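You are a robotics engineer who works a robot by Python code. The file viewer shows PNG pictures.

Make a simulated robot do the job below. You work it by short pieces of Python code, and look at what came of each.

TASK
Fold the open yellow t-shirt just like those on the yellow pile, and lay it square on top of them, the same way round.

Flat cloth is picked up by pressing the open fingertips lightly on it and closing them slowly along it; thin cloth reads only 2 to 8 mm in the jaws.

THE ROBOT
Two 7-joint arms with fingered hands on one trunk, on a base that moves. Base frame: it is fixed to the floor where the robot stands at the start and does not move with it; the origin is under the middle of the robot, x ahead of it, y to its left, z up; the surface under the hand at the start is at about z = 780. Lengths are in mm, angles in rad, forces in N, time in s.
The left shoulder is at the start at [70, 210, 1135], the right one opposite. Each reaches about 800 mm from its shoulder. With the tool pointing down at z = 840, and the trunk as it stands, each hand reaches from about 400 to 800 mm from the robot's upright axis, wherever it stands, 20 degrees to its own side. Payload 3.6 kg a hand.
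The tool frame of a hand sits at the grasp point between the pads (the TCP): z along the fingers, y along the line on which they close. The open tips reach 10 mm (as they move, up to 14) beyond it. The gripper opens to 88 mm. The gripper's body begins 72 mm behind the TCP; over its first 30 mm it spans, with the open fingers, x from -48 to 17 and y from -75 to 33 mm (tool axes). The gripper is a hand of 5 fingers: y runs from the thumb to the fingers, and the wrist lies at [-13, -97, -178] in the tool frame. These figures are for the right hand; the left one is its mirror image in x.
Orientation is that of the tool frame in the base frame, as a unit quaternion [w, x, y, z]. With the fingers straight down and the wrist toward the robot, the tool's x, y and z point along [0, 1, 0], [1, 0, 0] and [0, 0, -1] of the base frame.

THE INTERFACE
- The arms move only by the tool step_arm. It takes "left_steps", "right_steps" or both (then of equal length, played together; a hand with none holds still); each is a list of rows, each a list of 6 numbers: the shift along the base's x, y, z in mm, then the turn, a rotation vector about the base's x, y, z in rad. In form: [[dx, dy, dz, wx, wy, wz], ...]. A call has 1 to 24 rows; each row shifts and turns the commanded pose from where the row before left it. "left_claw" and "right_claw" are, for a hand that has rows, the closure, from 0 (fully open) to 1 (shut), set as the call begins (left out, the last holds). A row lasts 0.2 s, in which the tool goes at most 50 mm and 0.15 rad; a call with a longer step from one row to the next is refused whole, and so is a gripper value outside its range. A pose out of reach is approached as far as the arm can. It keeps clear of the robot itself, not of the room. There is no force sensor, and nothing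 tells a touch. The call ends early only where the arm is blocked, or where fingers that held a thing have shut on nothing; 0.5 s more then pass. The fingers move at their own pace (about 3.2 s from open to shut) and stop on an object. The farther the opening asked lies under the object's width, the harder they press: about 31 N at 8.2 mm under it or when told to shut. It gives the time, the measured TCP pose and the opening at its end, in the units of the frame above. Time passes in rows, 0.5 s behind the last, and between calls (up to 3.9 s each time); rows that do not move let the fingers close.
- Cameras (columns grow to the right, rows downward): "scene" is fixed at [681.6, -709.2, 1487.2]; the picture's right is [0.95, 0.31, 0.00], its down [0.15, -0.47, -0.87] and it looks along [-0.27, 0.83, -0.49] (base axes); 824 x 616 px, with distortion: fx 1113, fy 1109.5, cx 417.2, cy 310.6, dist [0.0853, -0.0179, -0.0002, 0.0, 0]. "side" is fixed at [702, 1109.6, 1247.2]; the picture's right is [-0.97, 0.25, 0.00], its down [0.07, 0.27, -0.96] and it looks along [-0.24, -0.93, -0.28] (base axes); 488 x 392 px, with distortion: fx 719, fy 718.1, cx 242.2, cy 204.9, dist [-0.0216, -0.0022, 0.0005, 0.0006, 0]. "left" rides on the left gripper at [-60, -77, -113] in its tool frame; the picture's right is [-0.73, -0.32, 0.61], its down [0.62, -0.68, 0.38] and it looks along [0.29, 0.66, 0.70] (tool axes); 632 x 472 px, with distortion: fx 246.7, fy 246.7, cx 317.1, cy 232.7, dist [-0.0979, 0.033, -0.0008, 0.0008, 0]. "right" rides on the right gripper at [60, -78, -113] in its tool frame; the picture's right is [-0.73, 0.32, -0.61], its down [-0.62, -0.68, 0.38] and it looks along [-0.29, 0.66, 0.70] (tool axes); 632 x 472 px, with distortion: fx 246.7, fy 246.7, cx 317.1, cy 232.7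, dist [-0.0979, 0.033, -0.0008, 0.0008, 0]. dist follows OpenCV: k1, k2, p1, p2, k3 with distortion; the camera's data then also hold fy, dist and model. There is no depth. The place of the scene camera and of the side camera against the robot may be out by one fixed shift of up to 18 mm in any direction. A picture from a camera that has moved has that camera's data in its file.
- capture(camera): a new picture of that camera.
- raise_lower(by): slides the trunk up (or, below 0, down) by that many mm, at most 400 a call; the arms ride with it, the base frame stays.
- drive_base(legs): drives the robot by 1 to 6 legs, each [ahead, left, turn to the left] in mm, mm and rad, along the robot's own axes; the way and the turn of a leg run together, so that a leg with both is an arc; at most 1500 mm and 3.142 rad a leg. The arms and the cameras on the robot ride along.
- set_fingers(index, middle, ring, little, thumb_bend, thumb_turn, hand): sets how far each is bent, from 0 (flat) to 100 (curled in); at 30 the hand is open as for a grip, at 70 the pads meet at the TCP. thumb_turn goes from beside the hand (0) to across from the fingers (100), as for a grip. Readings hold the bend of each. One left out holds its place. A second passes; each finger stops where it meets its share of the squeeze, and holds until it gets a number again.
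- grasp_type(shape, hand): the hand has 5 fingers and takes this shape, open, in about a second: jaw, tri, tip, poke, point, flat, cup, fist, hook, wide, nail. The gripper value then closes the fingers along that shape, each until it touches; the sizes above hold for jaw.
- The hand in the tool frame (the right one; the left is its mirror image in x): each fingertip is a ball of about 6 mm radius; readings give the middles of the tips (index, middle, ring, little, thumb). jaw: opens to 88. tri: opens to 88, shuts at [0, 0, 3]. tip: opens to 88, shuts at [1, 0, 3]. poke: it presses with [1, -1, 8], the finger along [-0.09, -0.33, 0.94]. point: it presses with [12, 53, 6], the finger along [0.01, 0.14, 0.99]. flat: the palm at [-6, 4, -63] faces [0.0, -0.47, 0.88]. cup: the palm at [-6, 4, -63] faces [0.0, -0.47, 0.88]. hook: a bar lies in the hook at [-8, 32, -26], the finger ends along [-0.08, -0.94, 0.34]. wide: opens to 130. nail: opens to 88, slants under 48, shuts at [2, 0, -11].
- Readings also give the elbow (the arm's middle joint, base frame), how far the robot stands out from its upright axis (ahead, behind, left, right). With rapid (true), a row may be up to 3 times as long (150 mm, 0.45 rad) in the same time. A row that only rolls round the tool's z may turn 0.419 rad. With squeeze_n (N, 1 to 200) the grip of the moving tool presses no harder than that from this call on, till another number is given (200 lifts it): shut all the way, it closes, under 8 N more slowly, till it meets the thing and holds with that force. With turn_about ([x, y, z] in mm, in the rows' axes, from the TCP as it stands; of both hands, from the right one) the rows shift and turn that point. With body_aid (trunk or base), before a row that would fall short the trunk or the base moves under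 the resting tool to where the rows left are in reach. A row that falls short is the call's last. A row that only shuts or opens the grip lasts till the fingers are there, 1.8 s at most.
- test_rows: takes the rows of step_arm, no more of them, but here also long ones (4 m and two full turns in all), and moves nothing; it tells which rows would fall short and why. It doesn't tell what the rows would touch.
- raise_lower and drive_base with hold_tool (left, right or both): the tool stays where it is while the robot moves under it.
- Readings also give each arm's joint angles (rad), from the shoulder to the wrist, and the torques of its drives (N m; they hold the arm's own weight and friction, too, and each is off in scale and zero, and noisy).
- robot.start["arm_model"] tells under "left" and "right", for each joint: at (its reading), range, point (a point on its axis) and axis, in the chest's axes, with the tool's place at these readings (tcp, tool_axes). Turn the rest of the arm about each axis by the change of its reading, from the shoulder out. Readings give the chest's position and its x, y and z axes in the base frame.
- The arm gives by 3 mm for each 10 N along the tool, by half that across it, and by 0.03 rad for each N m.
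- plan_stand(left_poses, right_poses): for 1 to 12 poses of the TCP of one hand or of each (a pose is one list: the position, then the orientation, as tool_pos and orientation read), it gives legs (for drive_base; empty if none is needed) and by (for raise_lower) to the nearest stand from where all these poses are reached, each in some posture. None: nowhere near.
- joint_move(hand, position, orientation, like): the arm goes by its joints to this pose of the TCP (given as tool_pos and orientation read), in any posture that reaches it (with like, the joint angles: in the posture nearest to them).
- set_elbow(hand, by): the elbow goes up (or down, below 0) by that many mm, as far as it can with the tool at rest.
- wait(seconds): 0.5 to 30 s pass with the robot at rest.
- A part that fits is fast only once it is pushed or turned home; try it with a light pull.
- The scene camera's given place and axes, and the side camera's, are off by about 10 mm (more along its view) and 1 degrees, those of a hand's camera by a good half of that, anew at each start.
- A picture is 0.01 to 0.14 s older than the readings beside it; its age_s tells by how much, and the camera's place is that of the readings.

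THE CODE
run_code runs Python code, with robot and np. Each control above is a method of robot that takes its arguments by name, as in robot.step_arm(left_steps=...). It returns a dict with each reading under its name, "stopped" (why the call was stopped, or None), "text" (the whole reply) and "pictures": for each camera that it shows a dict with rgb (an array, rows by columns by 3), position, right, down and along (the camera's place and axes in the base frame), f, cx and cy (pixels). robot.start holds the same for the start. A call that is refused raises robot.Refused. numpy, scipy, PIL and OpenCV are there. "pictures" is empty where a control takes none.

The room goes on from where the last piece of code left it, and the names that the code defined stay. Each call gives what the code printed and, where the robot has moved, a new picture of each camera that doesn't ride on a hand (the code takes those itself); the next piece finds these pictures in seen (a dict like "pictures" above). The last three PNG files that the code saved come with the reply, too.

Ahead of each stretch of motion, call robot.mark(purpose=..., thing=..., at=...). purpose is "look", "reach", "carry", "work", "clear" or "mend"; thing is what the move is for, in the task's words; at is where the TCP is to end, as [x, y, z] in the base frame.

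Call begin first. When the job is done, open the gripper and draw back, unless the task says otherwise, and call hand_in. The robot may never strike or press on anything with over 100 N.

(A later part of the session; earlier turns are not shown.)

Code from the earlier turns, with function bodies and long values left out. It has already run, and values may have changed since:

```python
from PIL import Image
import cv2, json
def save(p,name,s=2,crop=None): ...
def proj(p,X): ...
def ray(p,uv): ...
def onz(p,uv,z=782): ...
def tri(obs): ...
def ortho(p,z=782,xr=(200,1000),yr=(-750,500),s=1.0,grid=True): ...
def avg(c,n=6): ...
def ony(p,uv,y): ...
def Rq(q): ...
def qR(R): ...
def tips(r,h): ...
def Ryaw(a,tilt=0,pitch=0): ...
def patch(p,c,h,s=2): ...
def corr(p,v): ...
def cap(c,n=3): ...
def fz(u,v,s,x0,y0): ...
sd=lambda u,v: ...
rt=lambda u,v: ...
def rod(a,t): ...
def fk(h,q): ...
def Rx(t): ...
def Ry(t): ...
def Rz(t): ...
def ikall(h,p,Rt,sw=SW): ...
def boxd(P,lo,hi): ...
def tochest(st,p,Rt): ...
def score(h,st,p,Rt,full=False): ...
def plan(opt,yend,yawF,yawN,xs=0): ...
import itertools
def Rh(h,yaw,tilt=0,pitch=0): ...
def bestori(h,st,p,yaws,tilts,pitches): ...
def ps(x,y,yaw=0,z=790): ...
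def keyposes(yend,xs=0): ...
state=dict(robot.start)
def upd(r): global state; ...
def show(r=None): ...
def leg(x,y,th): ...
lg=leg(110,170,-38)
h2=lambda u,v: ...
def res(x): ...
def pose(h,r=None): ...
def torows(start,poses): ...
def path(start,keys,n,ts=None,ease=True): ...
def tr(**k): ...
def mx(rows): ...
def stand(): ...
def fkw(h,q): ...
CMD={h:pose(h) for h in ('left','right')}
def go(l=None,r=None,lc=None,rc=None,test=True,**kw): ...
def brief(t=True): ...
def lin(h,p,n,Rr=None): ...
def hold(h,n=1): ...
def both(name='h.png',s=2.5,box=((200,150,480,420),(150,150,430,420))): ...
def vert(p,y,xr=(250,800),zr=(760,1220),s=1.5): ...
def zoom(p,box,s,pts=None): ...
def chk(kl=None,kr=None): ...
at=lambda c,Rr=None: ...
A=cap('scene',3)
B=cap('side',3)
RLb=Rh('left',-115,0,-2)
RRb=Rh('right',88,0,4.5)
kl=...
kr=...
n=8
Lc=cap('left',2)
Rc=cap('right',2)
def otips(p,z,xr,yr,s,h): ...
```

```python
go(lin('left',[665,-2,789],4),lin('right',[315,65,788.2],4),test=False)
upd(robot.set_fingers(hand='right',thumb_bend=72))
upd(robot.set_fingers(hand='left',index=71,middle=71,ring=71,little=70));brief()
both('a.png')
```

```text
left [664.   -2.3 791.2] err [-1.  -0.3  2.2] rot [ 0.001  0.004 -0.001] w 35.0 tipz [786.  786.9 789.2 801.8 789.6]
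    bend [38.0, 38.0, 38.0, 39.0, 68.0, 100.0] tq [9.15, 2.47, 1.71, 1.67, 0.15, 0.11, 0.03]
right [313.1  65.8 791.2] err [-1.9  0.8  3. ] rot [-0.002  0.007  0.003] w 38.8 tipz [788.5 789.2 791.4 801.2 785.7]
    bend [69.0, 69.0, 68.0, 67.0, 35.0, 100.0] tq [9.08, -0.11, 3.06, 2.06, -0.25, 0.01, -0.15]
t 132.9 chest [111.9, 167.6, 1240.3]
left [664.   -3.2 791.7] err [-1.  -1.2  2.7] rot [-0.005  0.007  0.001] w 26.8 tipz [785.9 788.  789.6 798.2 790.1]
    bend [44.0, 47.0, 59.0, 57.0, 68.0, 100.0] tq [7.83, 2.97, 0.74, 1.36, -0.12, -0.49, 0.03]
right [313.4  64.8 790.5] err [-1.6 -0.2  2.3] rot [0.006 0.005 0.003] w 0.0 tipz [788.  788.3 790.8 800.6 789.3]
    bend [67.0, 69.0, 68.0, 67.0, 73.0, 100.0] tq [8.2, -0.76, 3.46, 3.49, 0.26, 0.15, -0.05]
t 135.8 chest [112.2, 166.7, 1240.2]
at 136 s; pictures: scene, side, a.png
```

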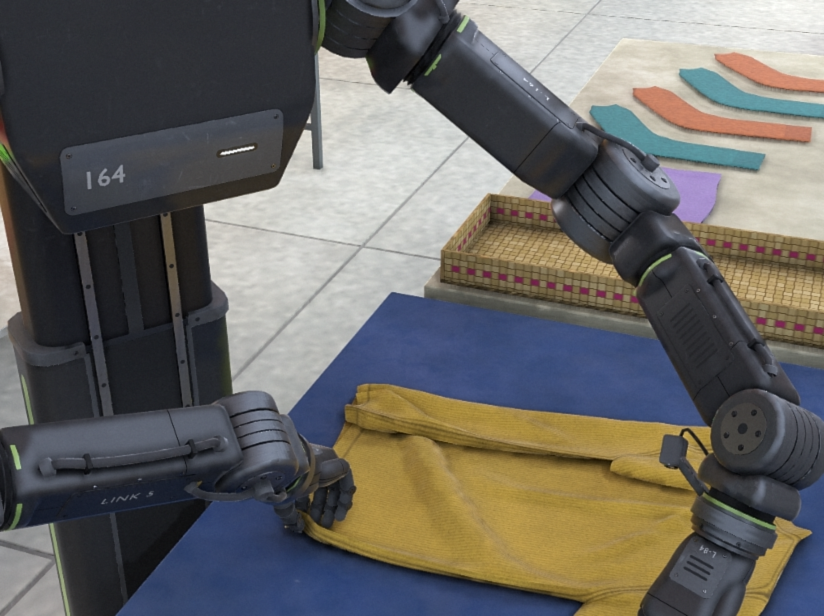

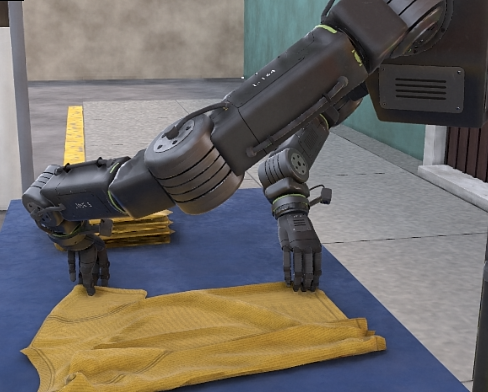

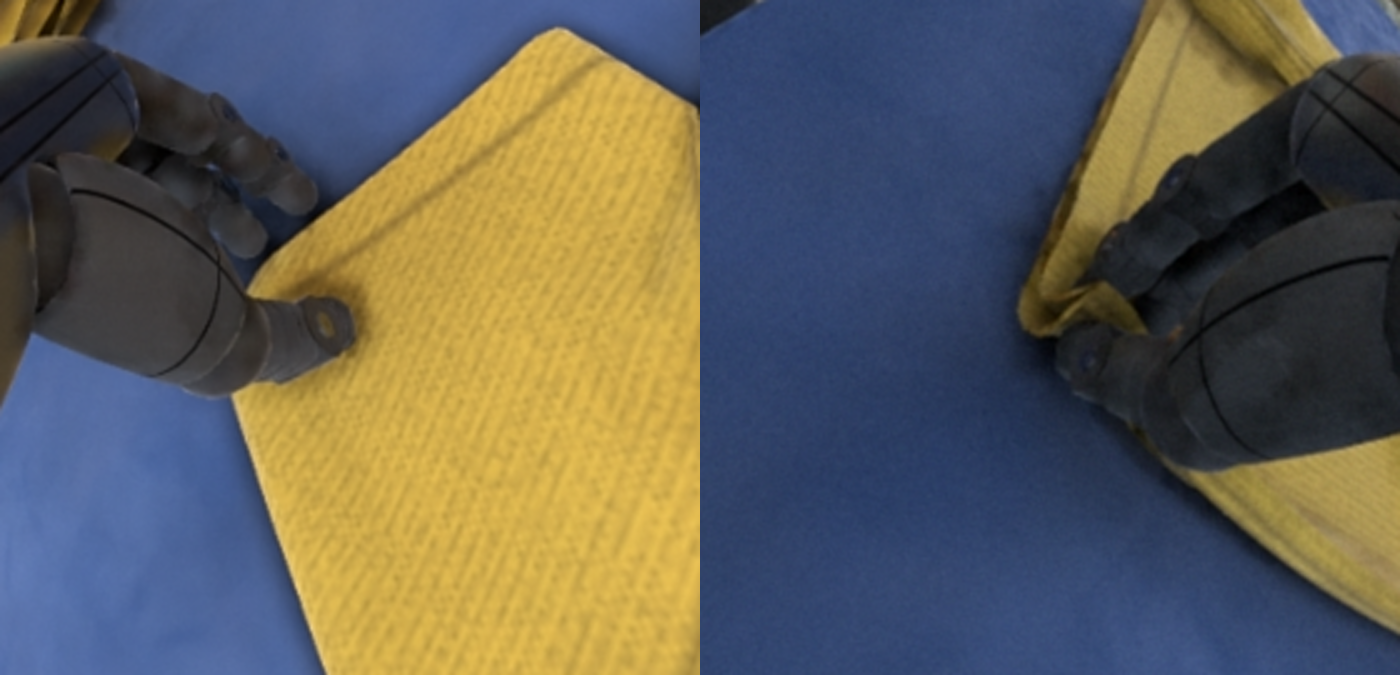

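```python
go(lin('left',[665,-2,790.2],1),None,test=False,squeeze_n=200)
upd(robot.set_fingers(hand='left',index=71,middle=71,ring=71,little=70));brief()
both('a.png')
```

```text
left [664.1  -3.5 791.8] err [-0.9 -1.5  1.6] rot [-0.001  0.006 -0.001] w 27.5 tipz [785.9 788.  792.1 801.7 790.2]
    bend [44.0, 47.0, 71.0, 68.0, 67.0, 100.0] tq [9.64, 3.77, 1.74, 1.85, -0.11, 0.01, 0.09]
right [313.4  64.7 790.5] err [-1.6 -0.3  2.3] rot [0.006 0.005 0.003] w 0.0 tipz [788.  788.3 790.8 800.6 789.3]
    bend [67.0, 69.0, 68.0, 67.0, 73.0, 100.0] tq [8.32, -1.07, 3.1, 3.57, 0.15, 0.19, 0.01]
t 137.3 chest [112.4, 166.5, 1240.1]
left [664.4  -2.5 790.8] err [-0.6 -0.5  0.6] rot [ 0.003  0.003 -0.001] w 13.8 tipz [787.  790.2 791.1 800.3 788.7]
    bend [58.0, 72.0, 71.0, 70.0, 66.0, 100.0] tq [9.78, 3.05, 2.03, 2.05, 0.18, 0.12, 0.1]
right [313.4  64.8 790.5] err [-1.6 -0.2  2.3] rot [0.006 0.005 0.003] w 0.0 tipz [788.  788.3 790.8 800.6 789.3]
    bend [67.0, 69.0, 68.0, 67.0, 73.0, 100.0] tq [8.28, -0.69, 3.9, 2.99, 0.22, 0.23, 0.06]
t 138.6 chest [112.5, 166.6, 1240.2]
at 139 s; pictures: scene, side, a.png
```

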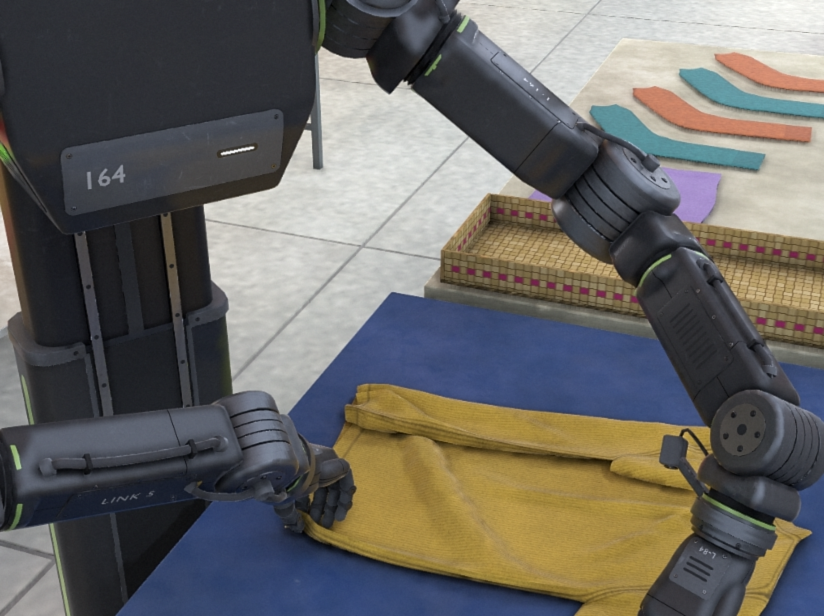

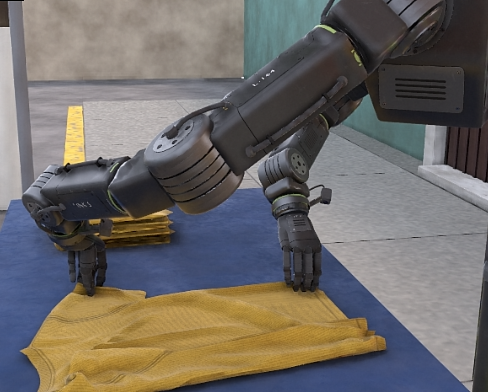

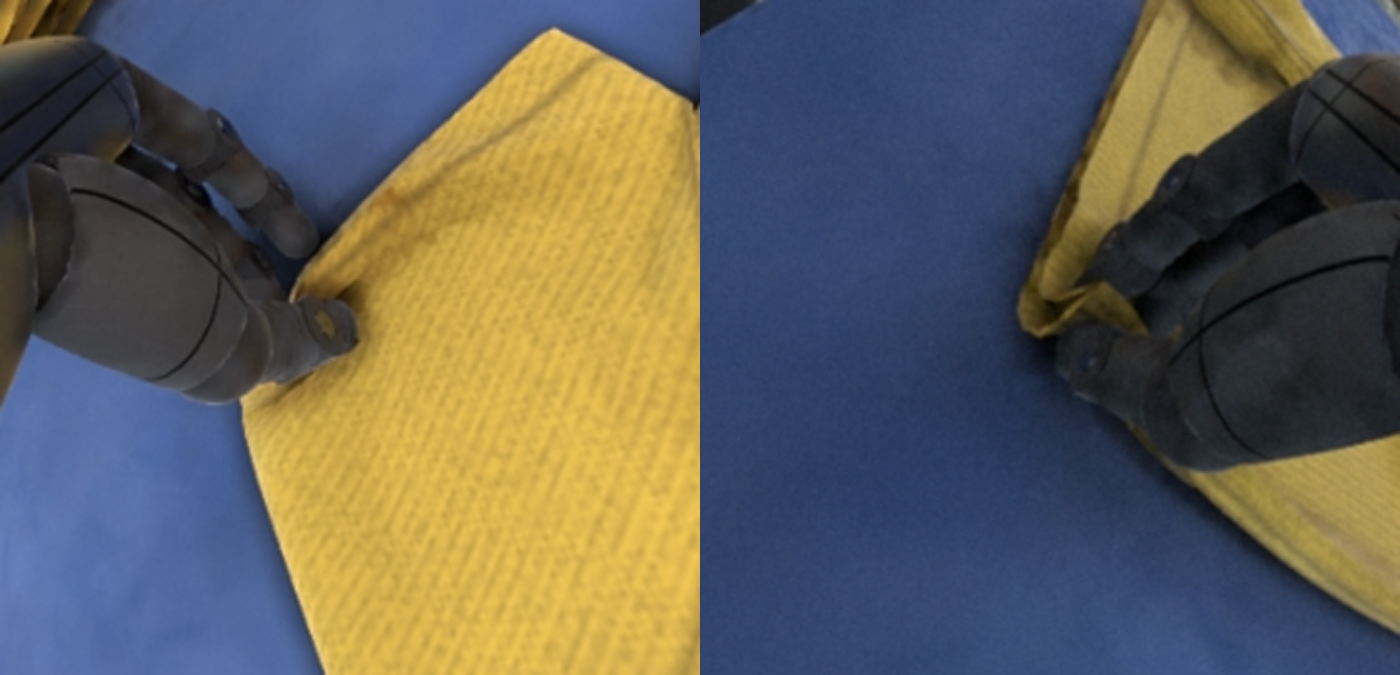

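```python
robot.mark(purpose='work',thing='open yellow t-shirt',at=[637,280,815])
go(hold('left'),hold('right'),1,1,test=False)
go(path(CMD['left'],[([664,8,825],Rh('left',-113,0,0)),([661,35,858],Rh('left',-106,0,3))],5),path(CMD['right'],[([314,69,806],Rh('right',88,0,3)),([313,79,821],Rh('right',88,0,0))],5))
both('a.png')
```

```text
left [664.6  -2.2 791.3] err [-0.4 -0.2  1.1] rot [ 0.003  0.003 -0.001] w 0.0 tipz [786.7 786.4 791.4 800.6 788.5]
    bend [66.0, 72.0, 72.0, 72.0, 70.0, 100.0] tq [9.01, 2.96, 1.82, 2.07, 0.26, 0.2, 0.07]
right [313.1  65.7 790.9] err [-1.9  0.7  2.7] rot [0.006 0.005 0.005] w 0.0 tipz [787.9 788.2 790.2 801.8 789.1]
    bend [70.0, 71.0, 72.0, 72.0, 71.0, 100.0] tq [9.09, 0.33, 3.05, 2.74, -0.11, 0.05, -0.02]
t 140.8 chest [112.2, 167.2, 1240.2]
left [660.3  35.5 858.1] err [-0.7  0.5  0.1] rot [-0.002  0.003  0.002] w 0.0 tipz [853.8 854.5 858.1 867.4 854.6]
    bend [64.0, 72.0, 72.0, 72.0, 70.0, 100.0] tq [8.71, 4.54, 3.25, 1.98, 0.36, 0.53, 0.08]
right [311.4  79.2 822. ] err [-1.6  0.2  1. ] rot [0.002 0.006 0.001] w 0.0 tipz [818.8 819.1 821.5 833.  820.6]
    bend [70.0, 71.0, 72.0, 72.0, 71.0, 100.0] tq [9.74, -1.07, 5.2, 3.93, 0.32, 0.45, -0.02]
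t 142.8 chest [113.0, 167.4, 1238.4]
at 143 s; pictures: scene, side, a.png
```

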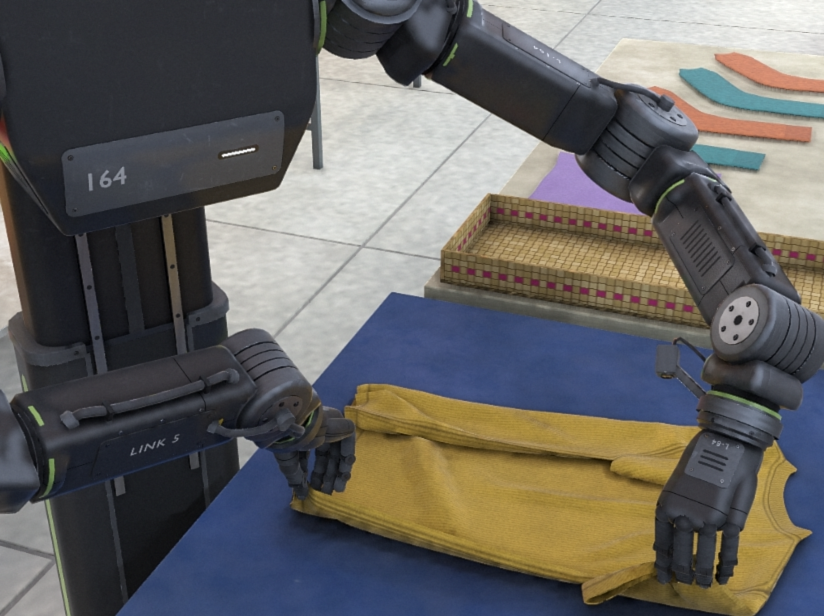

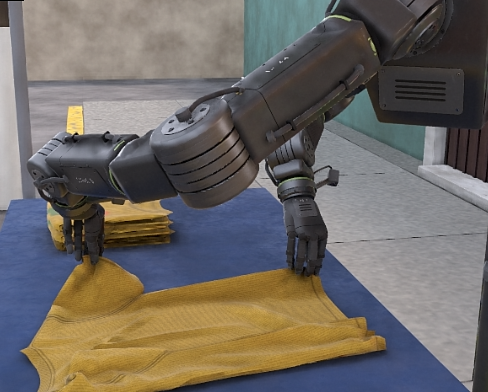

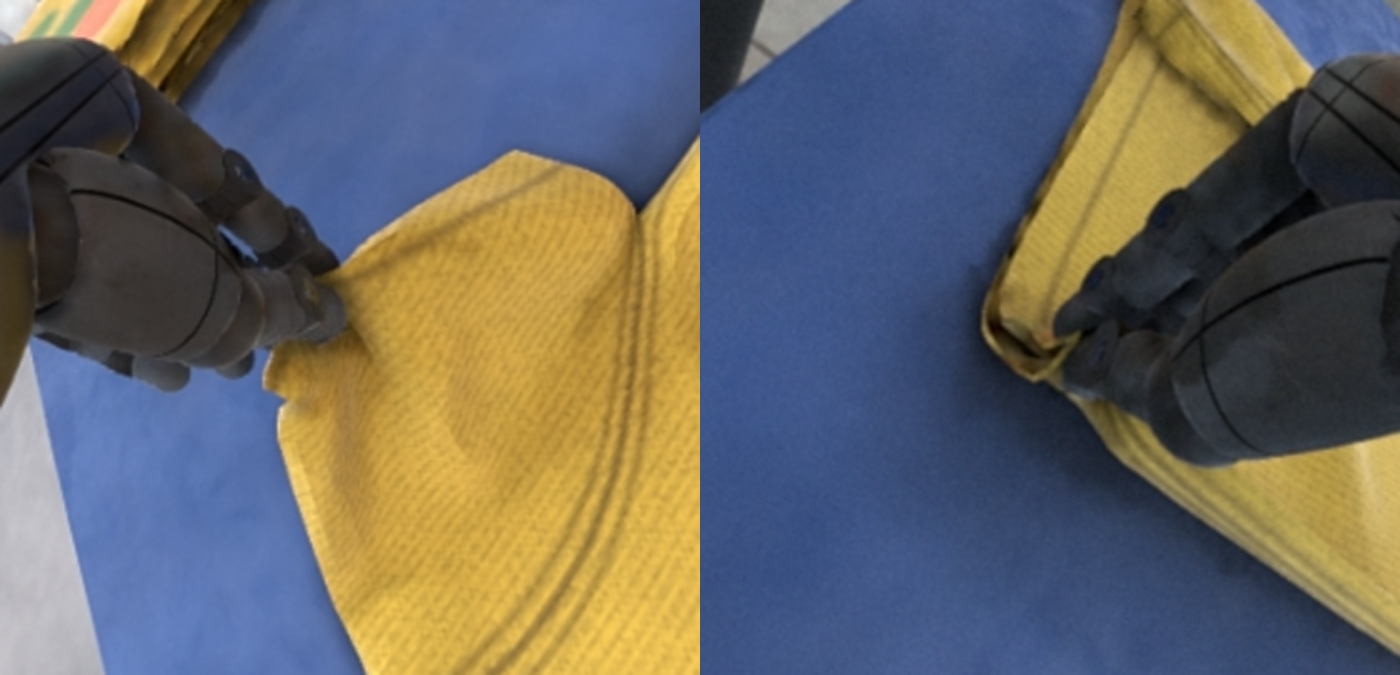

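```python
n=14
kl=[([658,85,900],Rh('left',-96,0,8)),([655,145,916],Rh('left',-84,0,12)),([648,215,886],Rh('left',-68,0,18)),([644,258,838],Rh('left',-58,0,22))]
kr=[([311,95,835],Rh('right',88,0,-2)),([308,114,840],Rh('right',88,0,-3)),([305,138,830],Rh('right',88,0,-6)),([303,152,813],Rh('right',88,0,-8))]
ts=[.24,.47,.75,1]
go(path(CMD['left'],kl,n,ts),path(CMD['right'],kr,n,ts))
A=cap('scene',2);B=cap('side',2)
Image.fromarray(np.hstack([ortho(p,785,(250,820),(20,400),2) for p in (A,B)])).save('a.png')
both('b.png')
```

```text
left [644.  258.3 838.3] err [0.  0.3 0.3] rot [0.006 0.005 0.002] w 0.0 tipz [836.4 834.4 837.8 847.  834. ]
    bend [63.0, 72.0, 72.0, 72.0, 70.0, 100.0] tq [-0.27, 5.21, 2.71, 3.36, 0.21, 0.59, 0.15]
right [301.7 152.  813.5] err [-1.3  0.   0.5] rot [0.002 0.006 0.002] w 0.0 tipz [810.1 810.4 813.3 824.5 812.3]
    bend [70.0, 71.0, 72.0, 72.0, 72.0, 100.0] tq [8.22, -2.55, 4.85, 4.6, 0.18, 0.39, -0.03]
t 147.5 chest [112.1, 168.9, 1238.6]
at 147 s; pictures: scene, side, a.png, b.png
```

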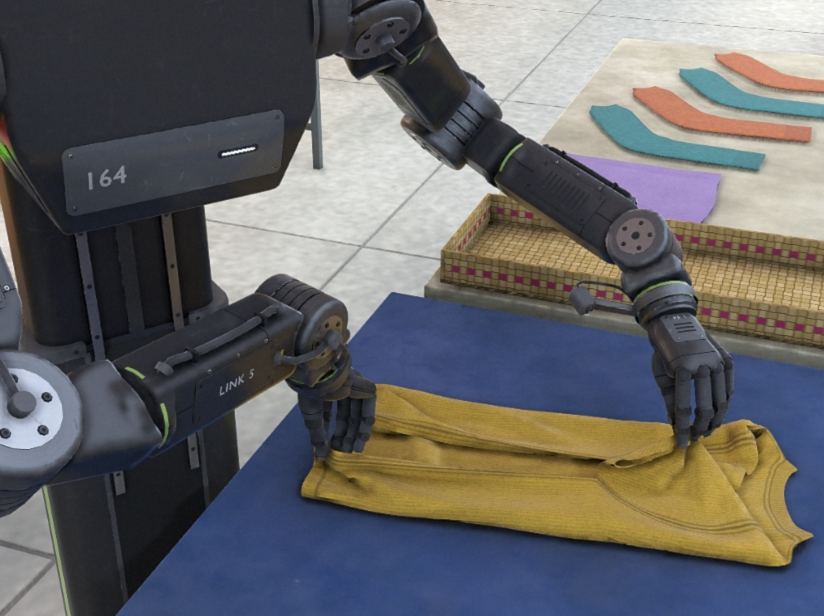

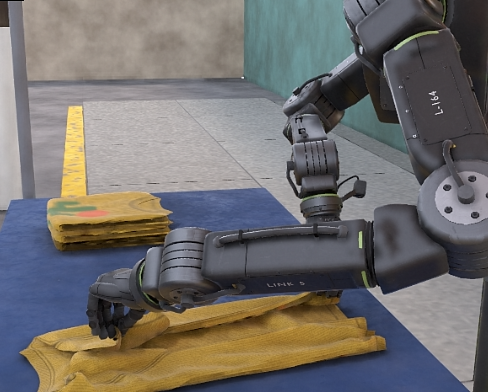

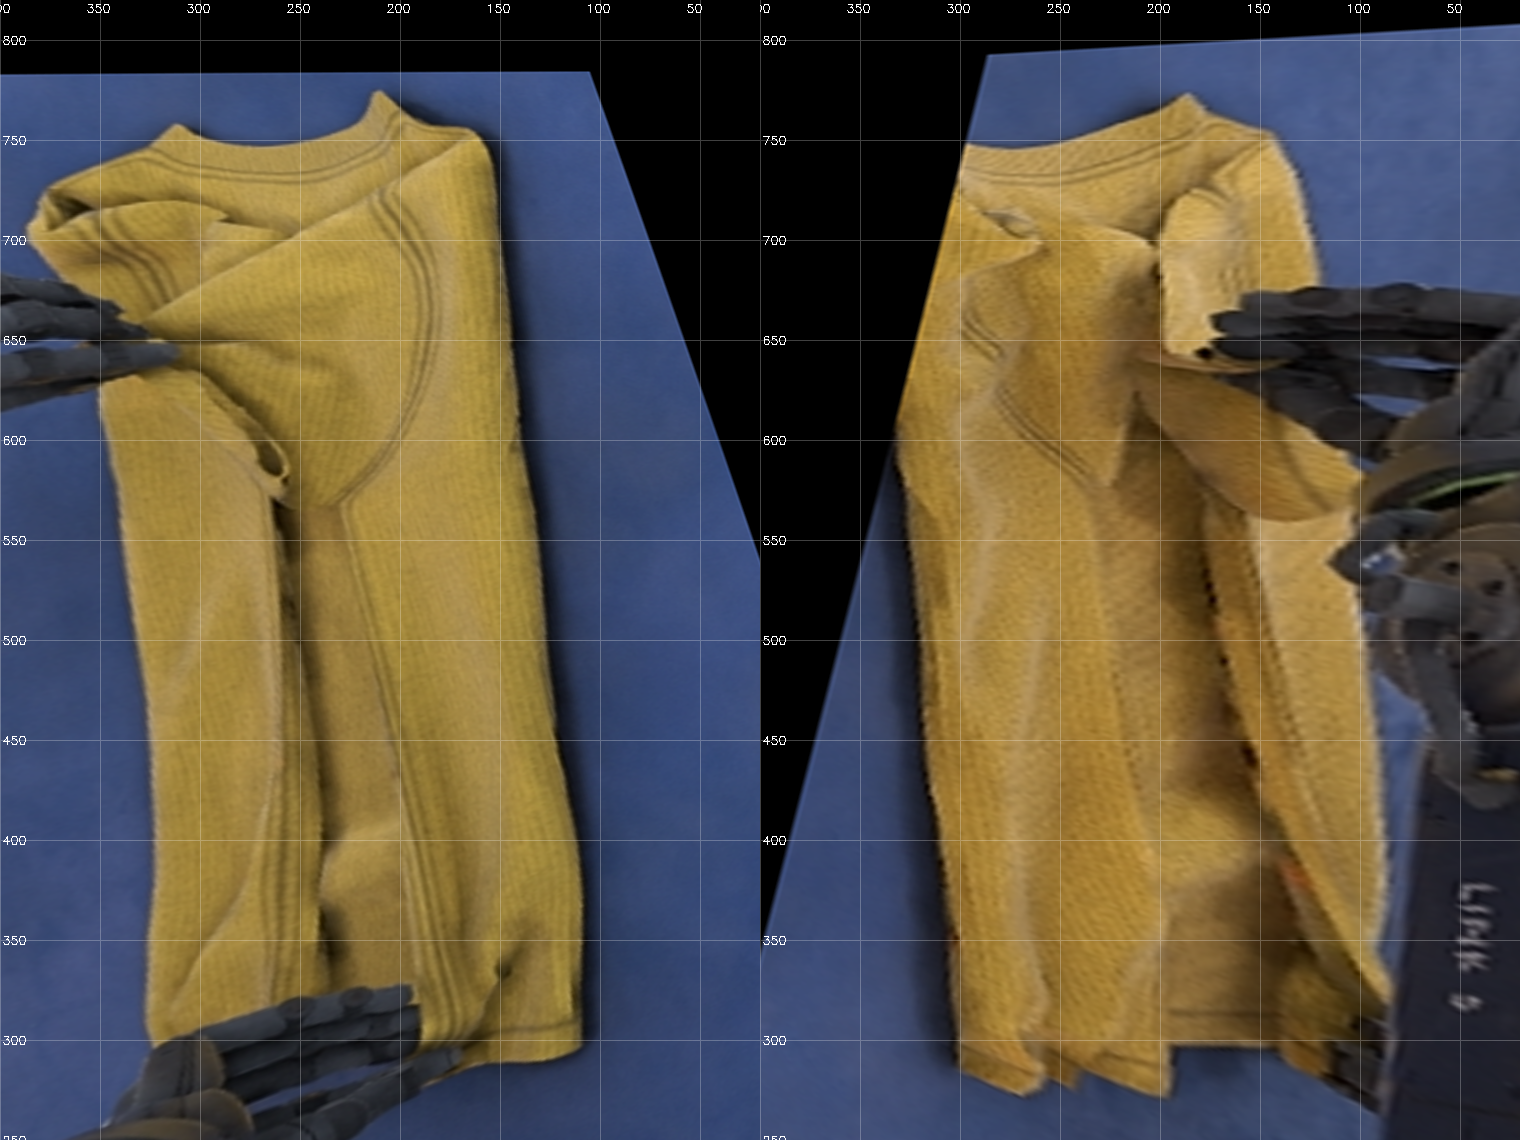

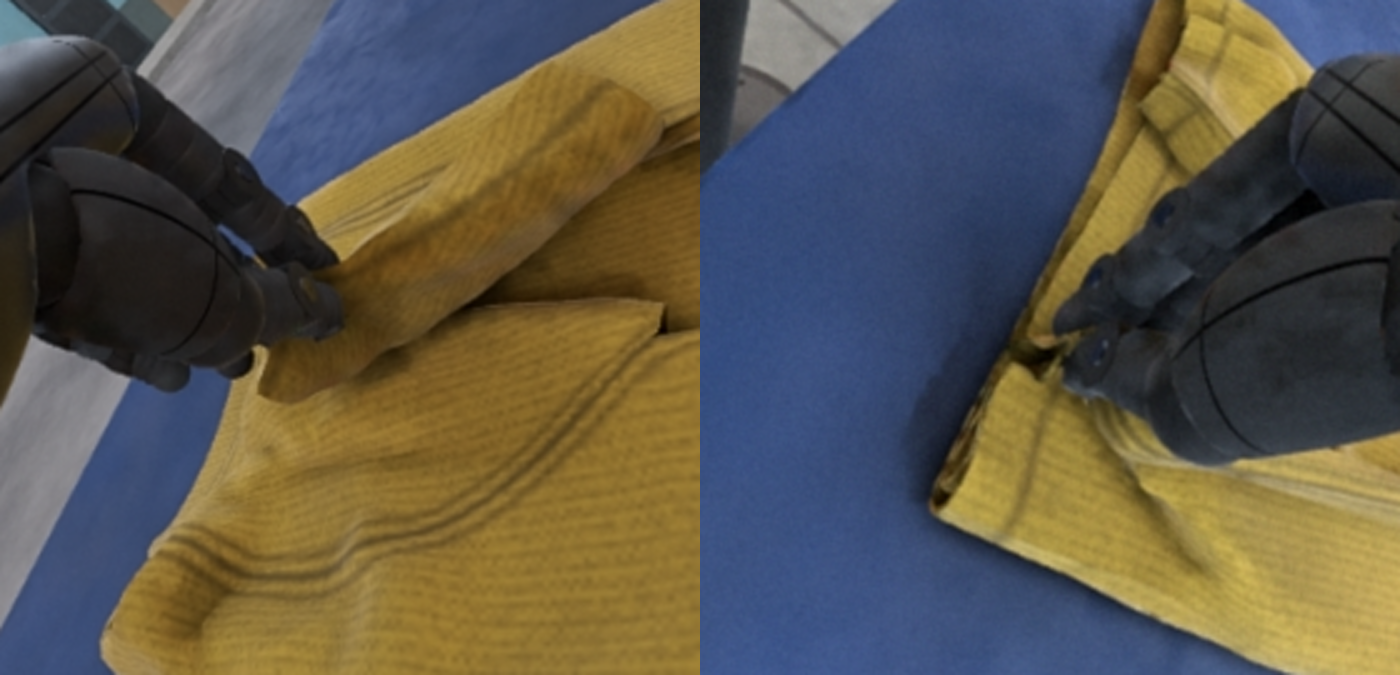

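```python
go(lin('left',[643,266,819],3,Rh('left',-56,0,24)),lin('right',[303,164,803],3))
robot.mark(purpose='clear',thing='open yellow t-shirt',at=[635,300,860])
n=8
go(path(CMD['left'],[([640,272,820],CMD['left'][1]),([631,292,823],CMD['left'][1])],n,ts=[.4,1],ease=False),
   path(CMD['right'],[([303,170,804],CMD['right'][1]),([302,190,808],CMD['right'][1])],n,ts=[.4,1],ease=False),.55,.55)
both('a.png')
save(cap('scene',2),'b.png',2.5,(240,340,824,616))
```

```text
left [642.5 265.8 819.2] err [-0.5 -0.2  0.2] rot [-0.002  0.005  0.001] w 0.0 tipz [817.7 815.2 818.5 827.6 814.8]
    bend [63.0, 72.0, 72.0, 72.0, 70.0, 100.0] tq [-0.37, 4.59, 2.12, 3.0, 0.22, 0.53, 0.11]
right [301.5 164.3 803.9] err [-1.5  0.3  0.9] rot [0.002 0.006 0.002] w 0.0 tipz [800.5 800.8 803.7 814.9 802.7]
    bend [70.0, 71.0, 72.0, 72.0, 72.0, 100.0] tq [8.31, -3.76, 5.21, 4.06, 0.19, 0.39, 0.06]
t 148.5 chest [112.0, 168.9, 1238.6]
left [631.4 292.2 823.3] err [0.4 0.2 0.3] rot [-0.002  0.006  0.003] w 40.0 tipz [831.4 830.8 833.2 843.8 809.6]
    bend [52.0, 52.0, 52.0, 52.0, 52.0, 100.0] tq [-1.39, 4.36, 2.37, 3.11, 0.32, 0.34, 0.06]
right [300.8 190.5 808.7] err [-1.2  0.5  0.7] rot [0.002 0.006 0.002] w 40.2 tipz [801.7 801.5 804.7 814.2 809.9]
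    bend [52.0, 52.0, 52.0, 52.0, 51.0, 100.0] tq [7.55, -4.0, 4.61, 4.17, 0.05, 0.46, -0.05]
t 150.6 chest [111.9, 169.3, 1238.6]
at 151 s; pictures: scene, side, a.png, b.png
```

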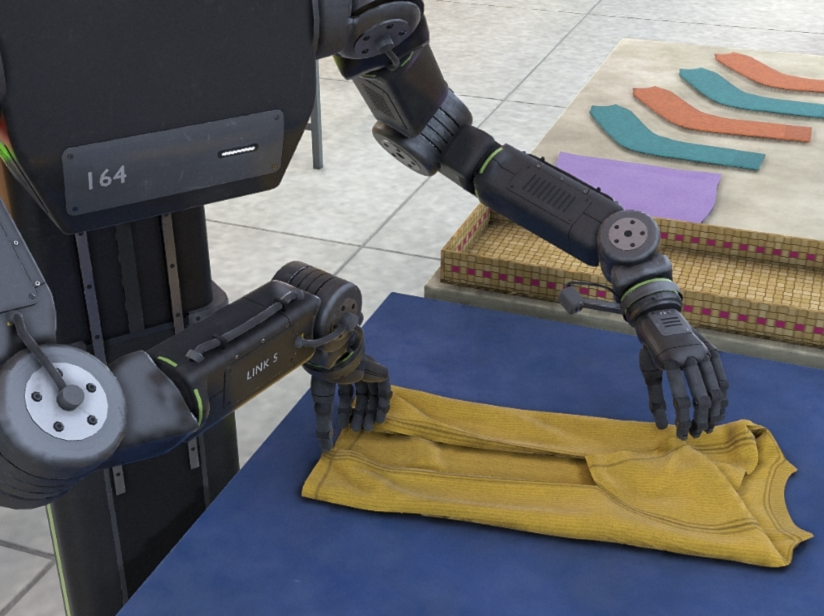

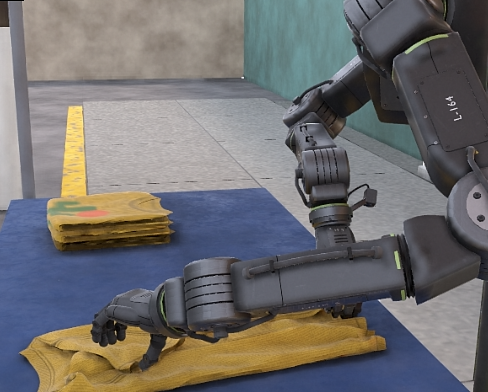

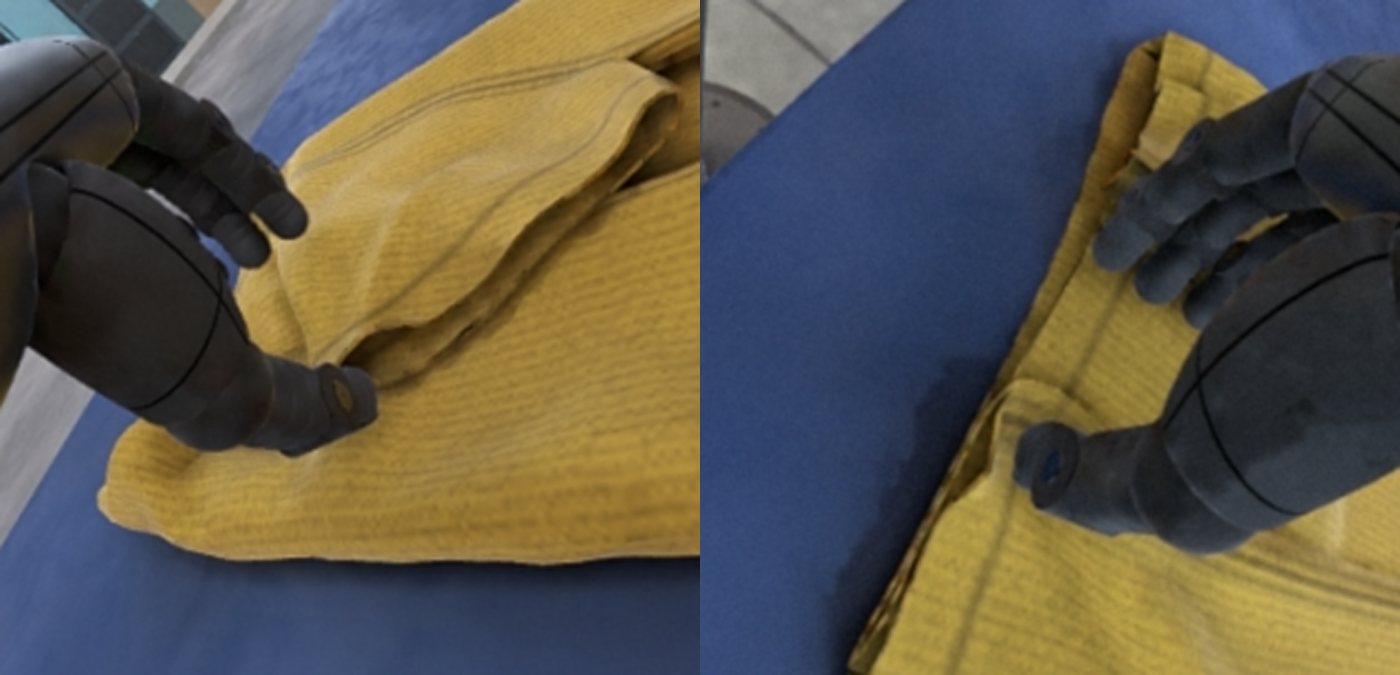

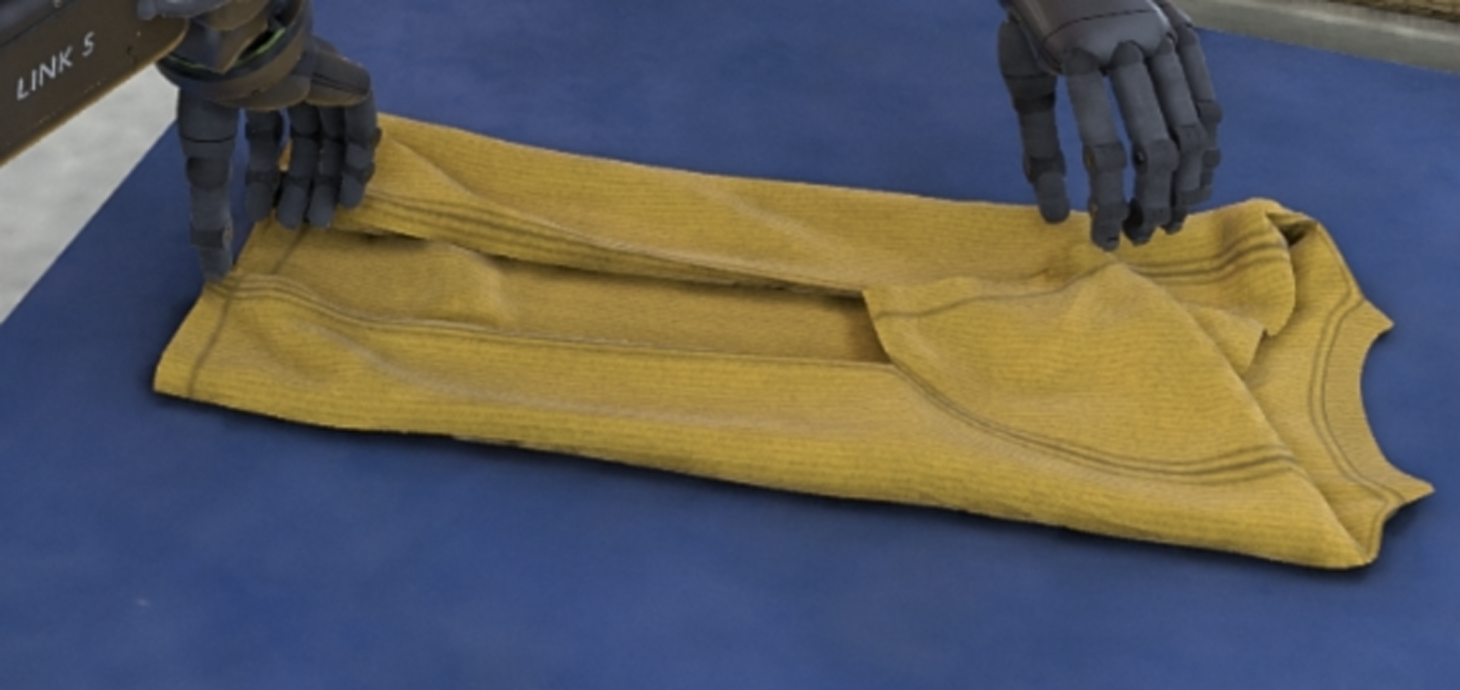

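```python
ax=np.radians(6.3);eu=np.array([np.cos(ax),np.sin(ax)]);ev=np.array([-np.sin(ax),np.cos(ax)]);O2=np.array([290,206.])
def pair(u,z,w=68,yaw=14,tilt=-3,pit=0,O=None,a=6.3):
    e1=np.array([np.cos(np.radians(a)),np.sin(np.radians(a))]);e2=np.array([-e1[1],e1[0]]);O=O2 if O is None else O
    return (np.r_[O+u*e1+w*e2,z],Rh('left',a-yaw,tilt,pit)),(np.r_[O+u*e1-w*e2,z],Rh('right',a+yaw,tilt,pit))
seq=[pair(32,790,pit=4),pair(80,900),pair(235,980,pit=5),pair(380,900),pair(440,792,pit=-3),pair(400,950,pit=10),pair(380,1075,pit=25)]
bb=[]
for st in itertools.product((0,30,60,90,120),(110,160),(-10,0,8),(-50,0,50,100)):
    a=[min(score('left',st,*k[0]),score('right',st,*k[1])) for k in seq]
    bb.append((round(min(a),2),st,np.round(a,2)))
bb.sort(key=lambda a:-a[0])
for b in bb[:12]: print(*b)
show()
```

```text
-0.01 (60, 160, 8, 100) [ 0.23 -0.01  0.31  0.62 -0.01  0.63  0.51]
-0.08 (90, 160, 8, 100) [ 0.2  -0.08  0.2   0.6   0.26  0.59  0.47]
-0.09 (30, 160, 8, 0) [-0.04 -0.09  0.37  0.61  0.07  0.64  0.58]
-0.11 (60, 160, 8, 50) [ 0.06 -0.11  0.27  0.61  0.19  0.62  0.51]
-0.11 (90, 110, 8, 100) [ 0.17 -0.11  0.19  0.58  0.12  0.56  0.44]
-0.12 (30, 110, 8, 0) [-0.06 -0.12  0.37  0.57 -0.03  0.6   0.58]
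-0.14 (60, 110, 8, 50) [ 0.04 -0.14  0.26  0.59  0.07  0.6   0.51]
-0.15 (30, 160, 8, -50) [-0.15 -0.12  0.39  0.55  0.19  0.61  0.57]
-0.15 (90, 160, 0, 100) [ 0.16 -0.15  0.09  0.56  0.02  0.6   0.4 ]
-0.17 (120, 110, 8, 100) [ 0.14 -0.17  0.08  0.52  0.36  0.51  0.36]
-0.19 (30, 110, 8, -50) [-0.19 -0.15  0.39  0.55  0.08  0.57  0.58]
-0.19 (60, 160, 8, 0) [-0.18 -0.19  0.26  0.57  0.36  0.6   0.52]
left [631.4, 292.2, 823.3] [0.199, 0.935, 0.288, 0.058] w 40.0 q [-0.735, 0.536, 0.529, 1.824, 1.749, -0.63, -1.215] elbow [283.0, 516.0, 1032.0]
right [300.8, 190.5, 808.7] [-0.004, 0.016, 0.997, -0.069] w 40.2 q [0.862, 0.0, -1.913, 1.881, 0.909, -1.03, -0.223] elbow [226.0, -160.0, 1032.0]
t 150.6 base [109.2, 163.8, -0.677] chest [111.9, 169.3, 1238.6]
at 151 s; pictures: none, as the robot has not moved
```

```python
near=[pair(32,860),pair(32,790,pit=4),pair(70,890),pair(170,965,pit=5)]
for hd in (0,5):
  for tz in (40,105):
    for x in (-60,-30,0,30):
        a=[min(score('left',(x,150,hd,tz),*k[0]),score('right',(x,150,hd,tz),*k[1])) for k in near];print('near',hd,tz,x,np.round(a,2))
    for x in (90,120,150):
        far=[pair(300,965,pit=5),pair(390,890),pair(440,792,pit=-3),pair(400,950,pit=10),pair(380,1075,pit=25)]
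        a=[min(score('left',(x,150,hd,tz),*k[0]),score('right',(x,150,hd,tz),*k[1])) for k in far]
        O3=np.array([500,-331.]);pl=[pair(200,1075,O=O3,a=3,pit=25),pair(130,970,O=O3,a=3,pit=20),pair(40,865,O=O3,a=3,pit=20),pair(-30,880,O=O3,a=3,pit=20)]
        b=[min(score('left',(x-40,-215,0,tz),*k[0]),score('right',(x-40,-215,0,tz),*k[1])) for k in pl]
        print('far',hd,tz,x,np.round(a,2),np.round(b,2))
```

```text
near 0 40 -60 [0.06 0.21 0.13 0.37]
near 0 40 -30 [-0.03  0.14  0.03  0.25]
near 0 40 0 [-0.11  0.07 -0.07  0.14]
near 0 40 30 [-0.18  0.02 -0.16  0.03]
far 0 40 90 [0.28 0.55 0.22 0.57 0.39] [0.5  0.39 0.19 0.07]
far 0 40 120 [0.17 0.54 0.42 0.52 0.27] [0.47 0.35 0.13 0.03]
far 0 40 150 [0.06 0.49 0.47 0.4  0.15] [ 0.45  0.31  0.13 -0.05]
near 0 105 -60 [0.21 0.33 0.25 0.43]
near 0 105 -30 [0.13 0.34 0.15 0.31]
near 0 105 0 [0.06 0.28 0.07 0.2 ]
near 0 105 30 [ 0.    0.24 -0.01  0.1 ]
far 0 105 90 [ 0.34  0.51 -0.04  0.57  0.4 ] [0.5  0.39 0.28 0.22]
far 0 105 120 [0.23 0.54 0.21 0.58 0.28] [0.45 0.33 0.27 0.2 ]
far 0 105 150 [0.13 0.56 0.38 0.47 0.16] [0.4  0.27 0.25 0.13]
near 5 40 -60 [0.12 0.21 0.19 0.45]
near 5 40 -30 [0.03 0.15 0.09 0.33]
near 5 40 0 [-0.06  0.11 -0.01  0.21]
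near 5 40 30 [-0.13  0.05 -0.1   0.1 ]
far 5 40 90 [0.36 0.59 0.4  0.57 0.46] [0.5  0.39 0.19 0.07]
far 5 40 120 [0.24 0.53 0.52 0.52 0.34] [0.47 0.35 0.13 0.03]
far 5 40 150 [0.13 0.51 0.56 0.47 0.22] [ 0.45  0.31  0.13 -0.05]
near 5 105 -60 [0.26 0.34 0.31 0.47]
near 5 105 -30 [0.18 0.34 0.21 0.38]
near 5 105 0 [0.11 0.32 0.13 0.27]
near 5 105 30 [0.04 0.27 0.04 0.17]
far 5 105 90 [0.41 0.6  0.13 0.61 0.47] [0.5  0.39 0.28 0.22]
far 5 105 120 [0.3  0.6  0.38 0.54 0.35] [0.45 0.33 0.27 0.2 ]
far 5 105 150 [0.19 0.53 0.48 0.49 0.23] [0.4  0.27 0.25 0.13]
at 151 s; pictures: none, as the robot has not moved
```

```python
robot.mark(purpose='reach',thing='open yellow t-shirt',at=[322,275,790])
n=10
l=path(CMD['left'],[([622,298,860],Rh('left',-54,0,18)),([500,305,900],Rh('left',-40,0,0))],n,ts=[.3,1])
r=path(CMD['right'],[([303,187,838],Rh('right',84,0,-3)),([335,130,865],Rh('right',62,0,0))],n,ts=[.3,1])
go(l,r,.3,.3)
lg=leg(-40,150,5);print(lg)
upd(robot.drive_base(legs=[lg],hold_tool='both'));show();brief()
A=cap('scene',2);B=cap('side',2)
Image.fromarray(np.hstack([ortho(p,785,(250,820),(20,400),2) for p in (A,B)])).save('a.png')
```

```text
left hand would fall short: row 9, 10 (row 9: joint 4 at its end (1 is at the shoulder); short by 4.0 mm and 0.0 rad; the last pose is in reach with the trunk moved by 50.0 mm; with body_aid the robot looks for a place from which the rows are in reach)
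left fingertips at the last pose, as now bent (base frame): [[517.0, 285.0, 897.0], [526.0, 296.0, 897.0], [535.0, 307.0, 900.0], [544.0, 315.0, 910.0], [479.0, 323.0, 897.0]]
right fingertips at the last pose, as now bent (base frame): [[342.0, 155.0, 863.0], [354.0, 149.0, 863.0], [366.0, 142.0, 866.0], [379.0, 138.0, 876.0], [320.0, 107.0, 864.0]]
Traceback (most recent call last):
  File "code65", line 6, in <module>
    go(l,r,.3,.3)
    ~~^^^^^^^^^^^
  File "code18", line 11, in go
    if 'fall short' in t['text']: print(t['text']);raise RuntimeError('short')
                                                   ^^^^^^^^^^^^^^^^^^^^^^^^^^^
RuntimeError: short
at 151 s; pictures: scene, side
```

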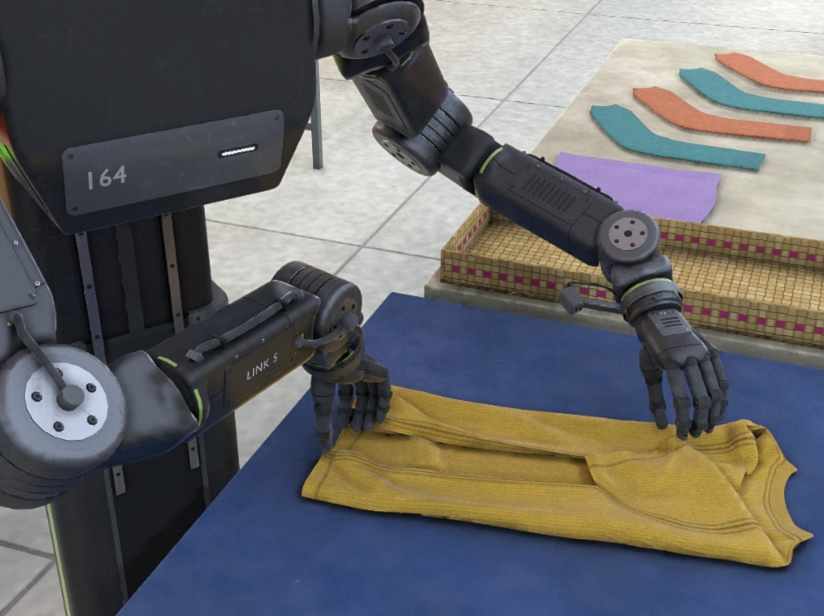

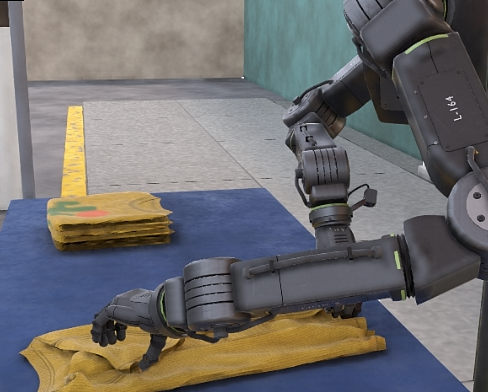

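```python
l=path(CMD['left'],[([622,298,858],Rh('left',-54,0,18)),([560,295,880],Rh('left',-42,0,0))],8,ts=[.4,1])
r=path(CMD['right'],[([303,187,838],Rh('right',84,0,-3)),([335,135,862],Rh('right',64,0,0))],8,ts=[.35,1])
go(l,r,.3,.3)
lg=leg(-40,150,5);print(lg)
upd(robot.drive_base(legs=[lg],hold_tool='both'));show();brief()
A=cap('scene',2);B=cap('side',2)
Image.fromarray(np.hstack([ortho(p,785,(250,820),(20,400),2) for p in (A,B)])).save('a.png')
```

```text
left [559.4 295.1 879.8] err [-0.6  0.1 -0.2] rot [0.003 0.003 0.003] w 62.0 tipz [876.8 876.2 879.3 891.  877.6]
    bend [42.0, 43.0, 42.0, 45.0, 42.0, 99.0] tq [-2.06, 3.01, 1.83, 3.22, -0.02, 0.69, 0.12]
right [333.9 135.1 863.4] err [-1.1  0.1  1.4] rot [ 0.003  0.005 -0.   ] w 60.5 tipz [860.4 860.1 863.8 874.1 861.3]
    bend [43.0, 42.0, 42.0, 42.0, 42.0, 99.0] tq [8.76, -2.5, 4.06, 4.23, 0.05, 0.49, -0.07]
t 153.5 chest [111.6, 168.7, 1239.4]
[-142.18548726093576, -57.96421748949849, 0.7642664625997165]
left [559.7, 287.6, 879.3] [-0.002, 0.915, 0.404, 0.001] w 62.0 q [0.693, 0.278, -0.572, 1.292, 0.794, -1.169, -0.389] elbow [218.0, 454.0, 1024.0]
right [331.3, 130.7, 863.0] [-0.003, 0.229, 0.973, 0.002] w 60.5 q [0.803, 0.827, -1.436, 2.162, 0.677, -0.876, 0.382] elbow [226.0, -243.0, 1082.0]
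t 160.2 base [-41.6, 151.7, 0.073] chest [-37.6, 154.2, 1238.5]
left [559.7 287.6 879.3] err [-0.3 -7.4 -0.7] rot [ 0.004 -0.    -0.006] w 62.0 tipz [876.4 875.8 879.  890.7 877. ]
    bend [42.0, 43.0, 42.0, 45.0, 42.0, 99.0] tq [11.11, 1.03, 1.49, 3.97, 0.12, 0.6, 0.12]
right [331.3 130.7 863. ] err [-3.7 -4.3  1. ] rot [ 0.005  0.005 -0.009] w 60.5 tipz [860.  859.7 863.4 873.8 860.8]
    bend [43.0, 42.0, 42.0, 42.0, 42.0, 99.0] tq [9.05, 1.87, 4.79, 4.0, -0.2, 0.64, -0.09]
t 160.2 chest [-37.6, 154.2, 1238.5]
at 160 s; pictures: scene, side, a.png
```

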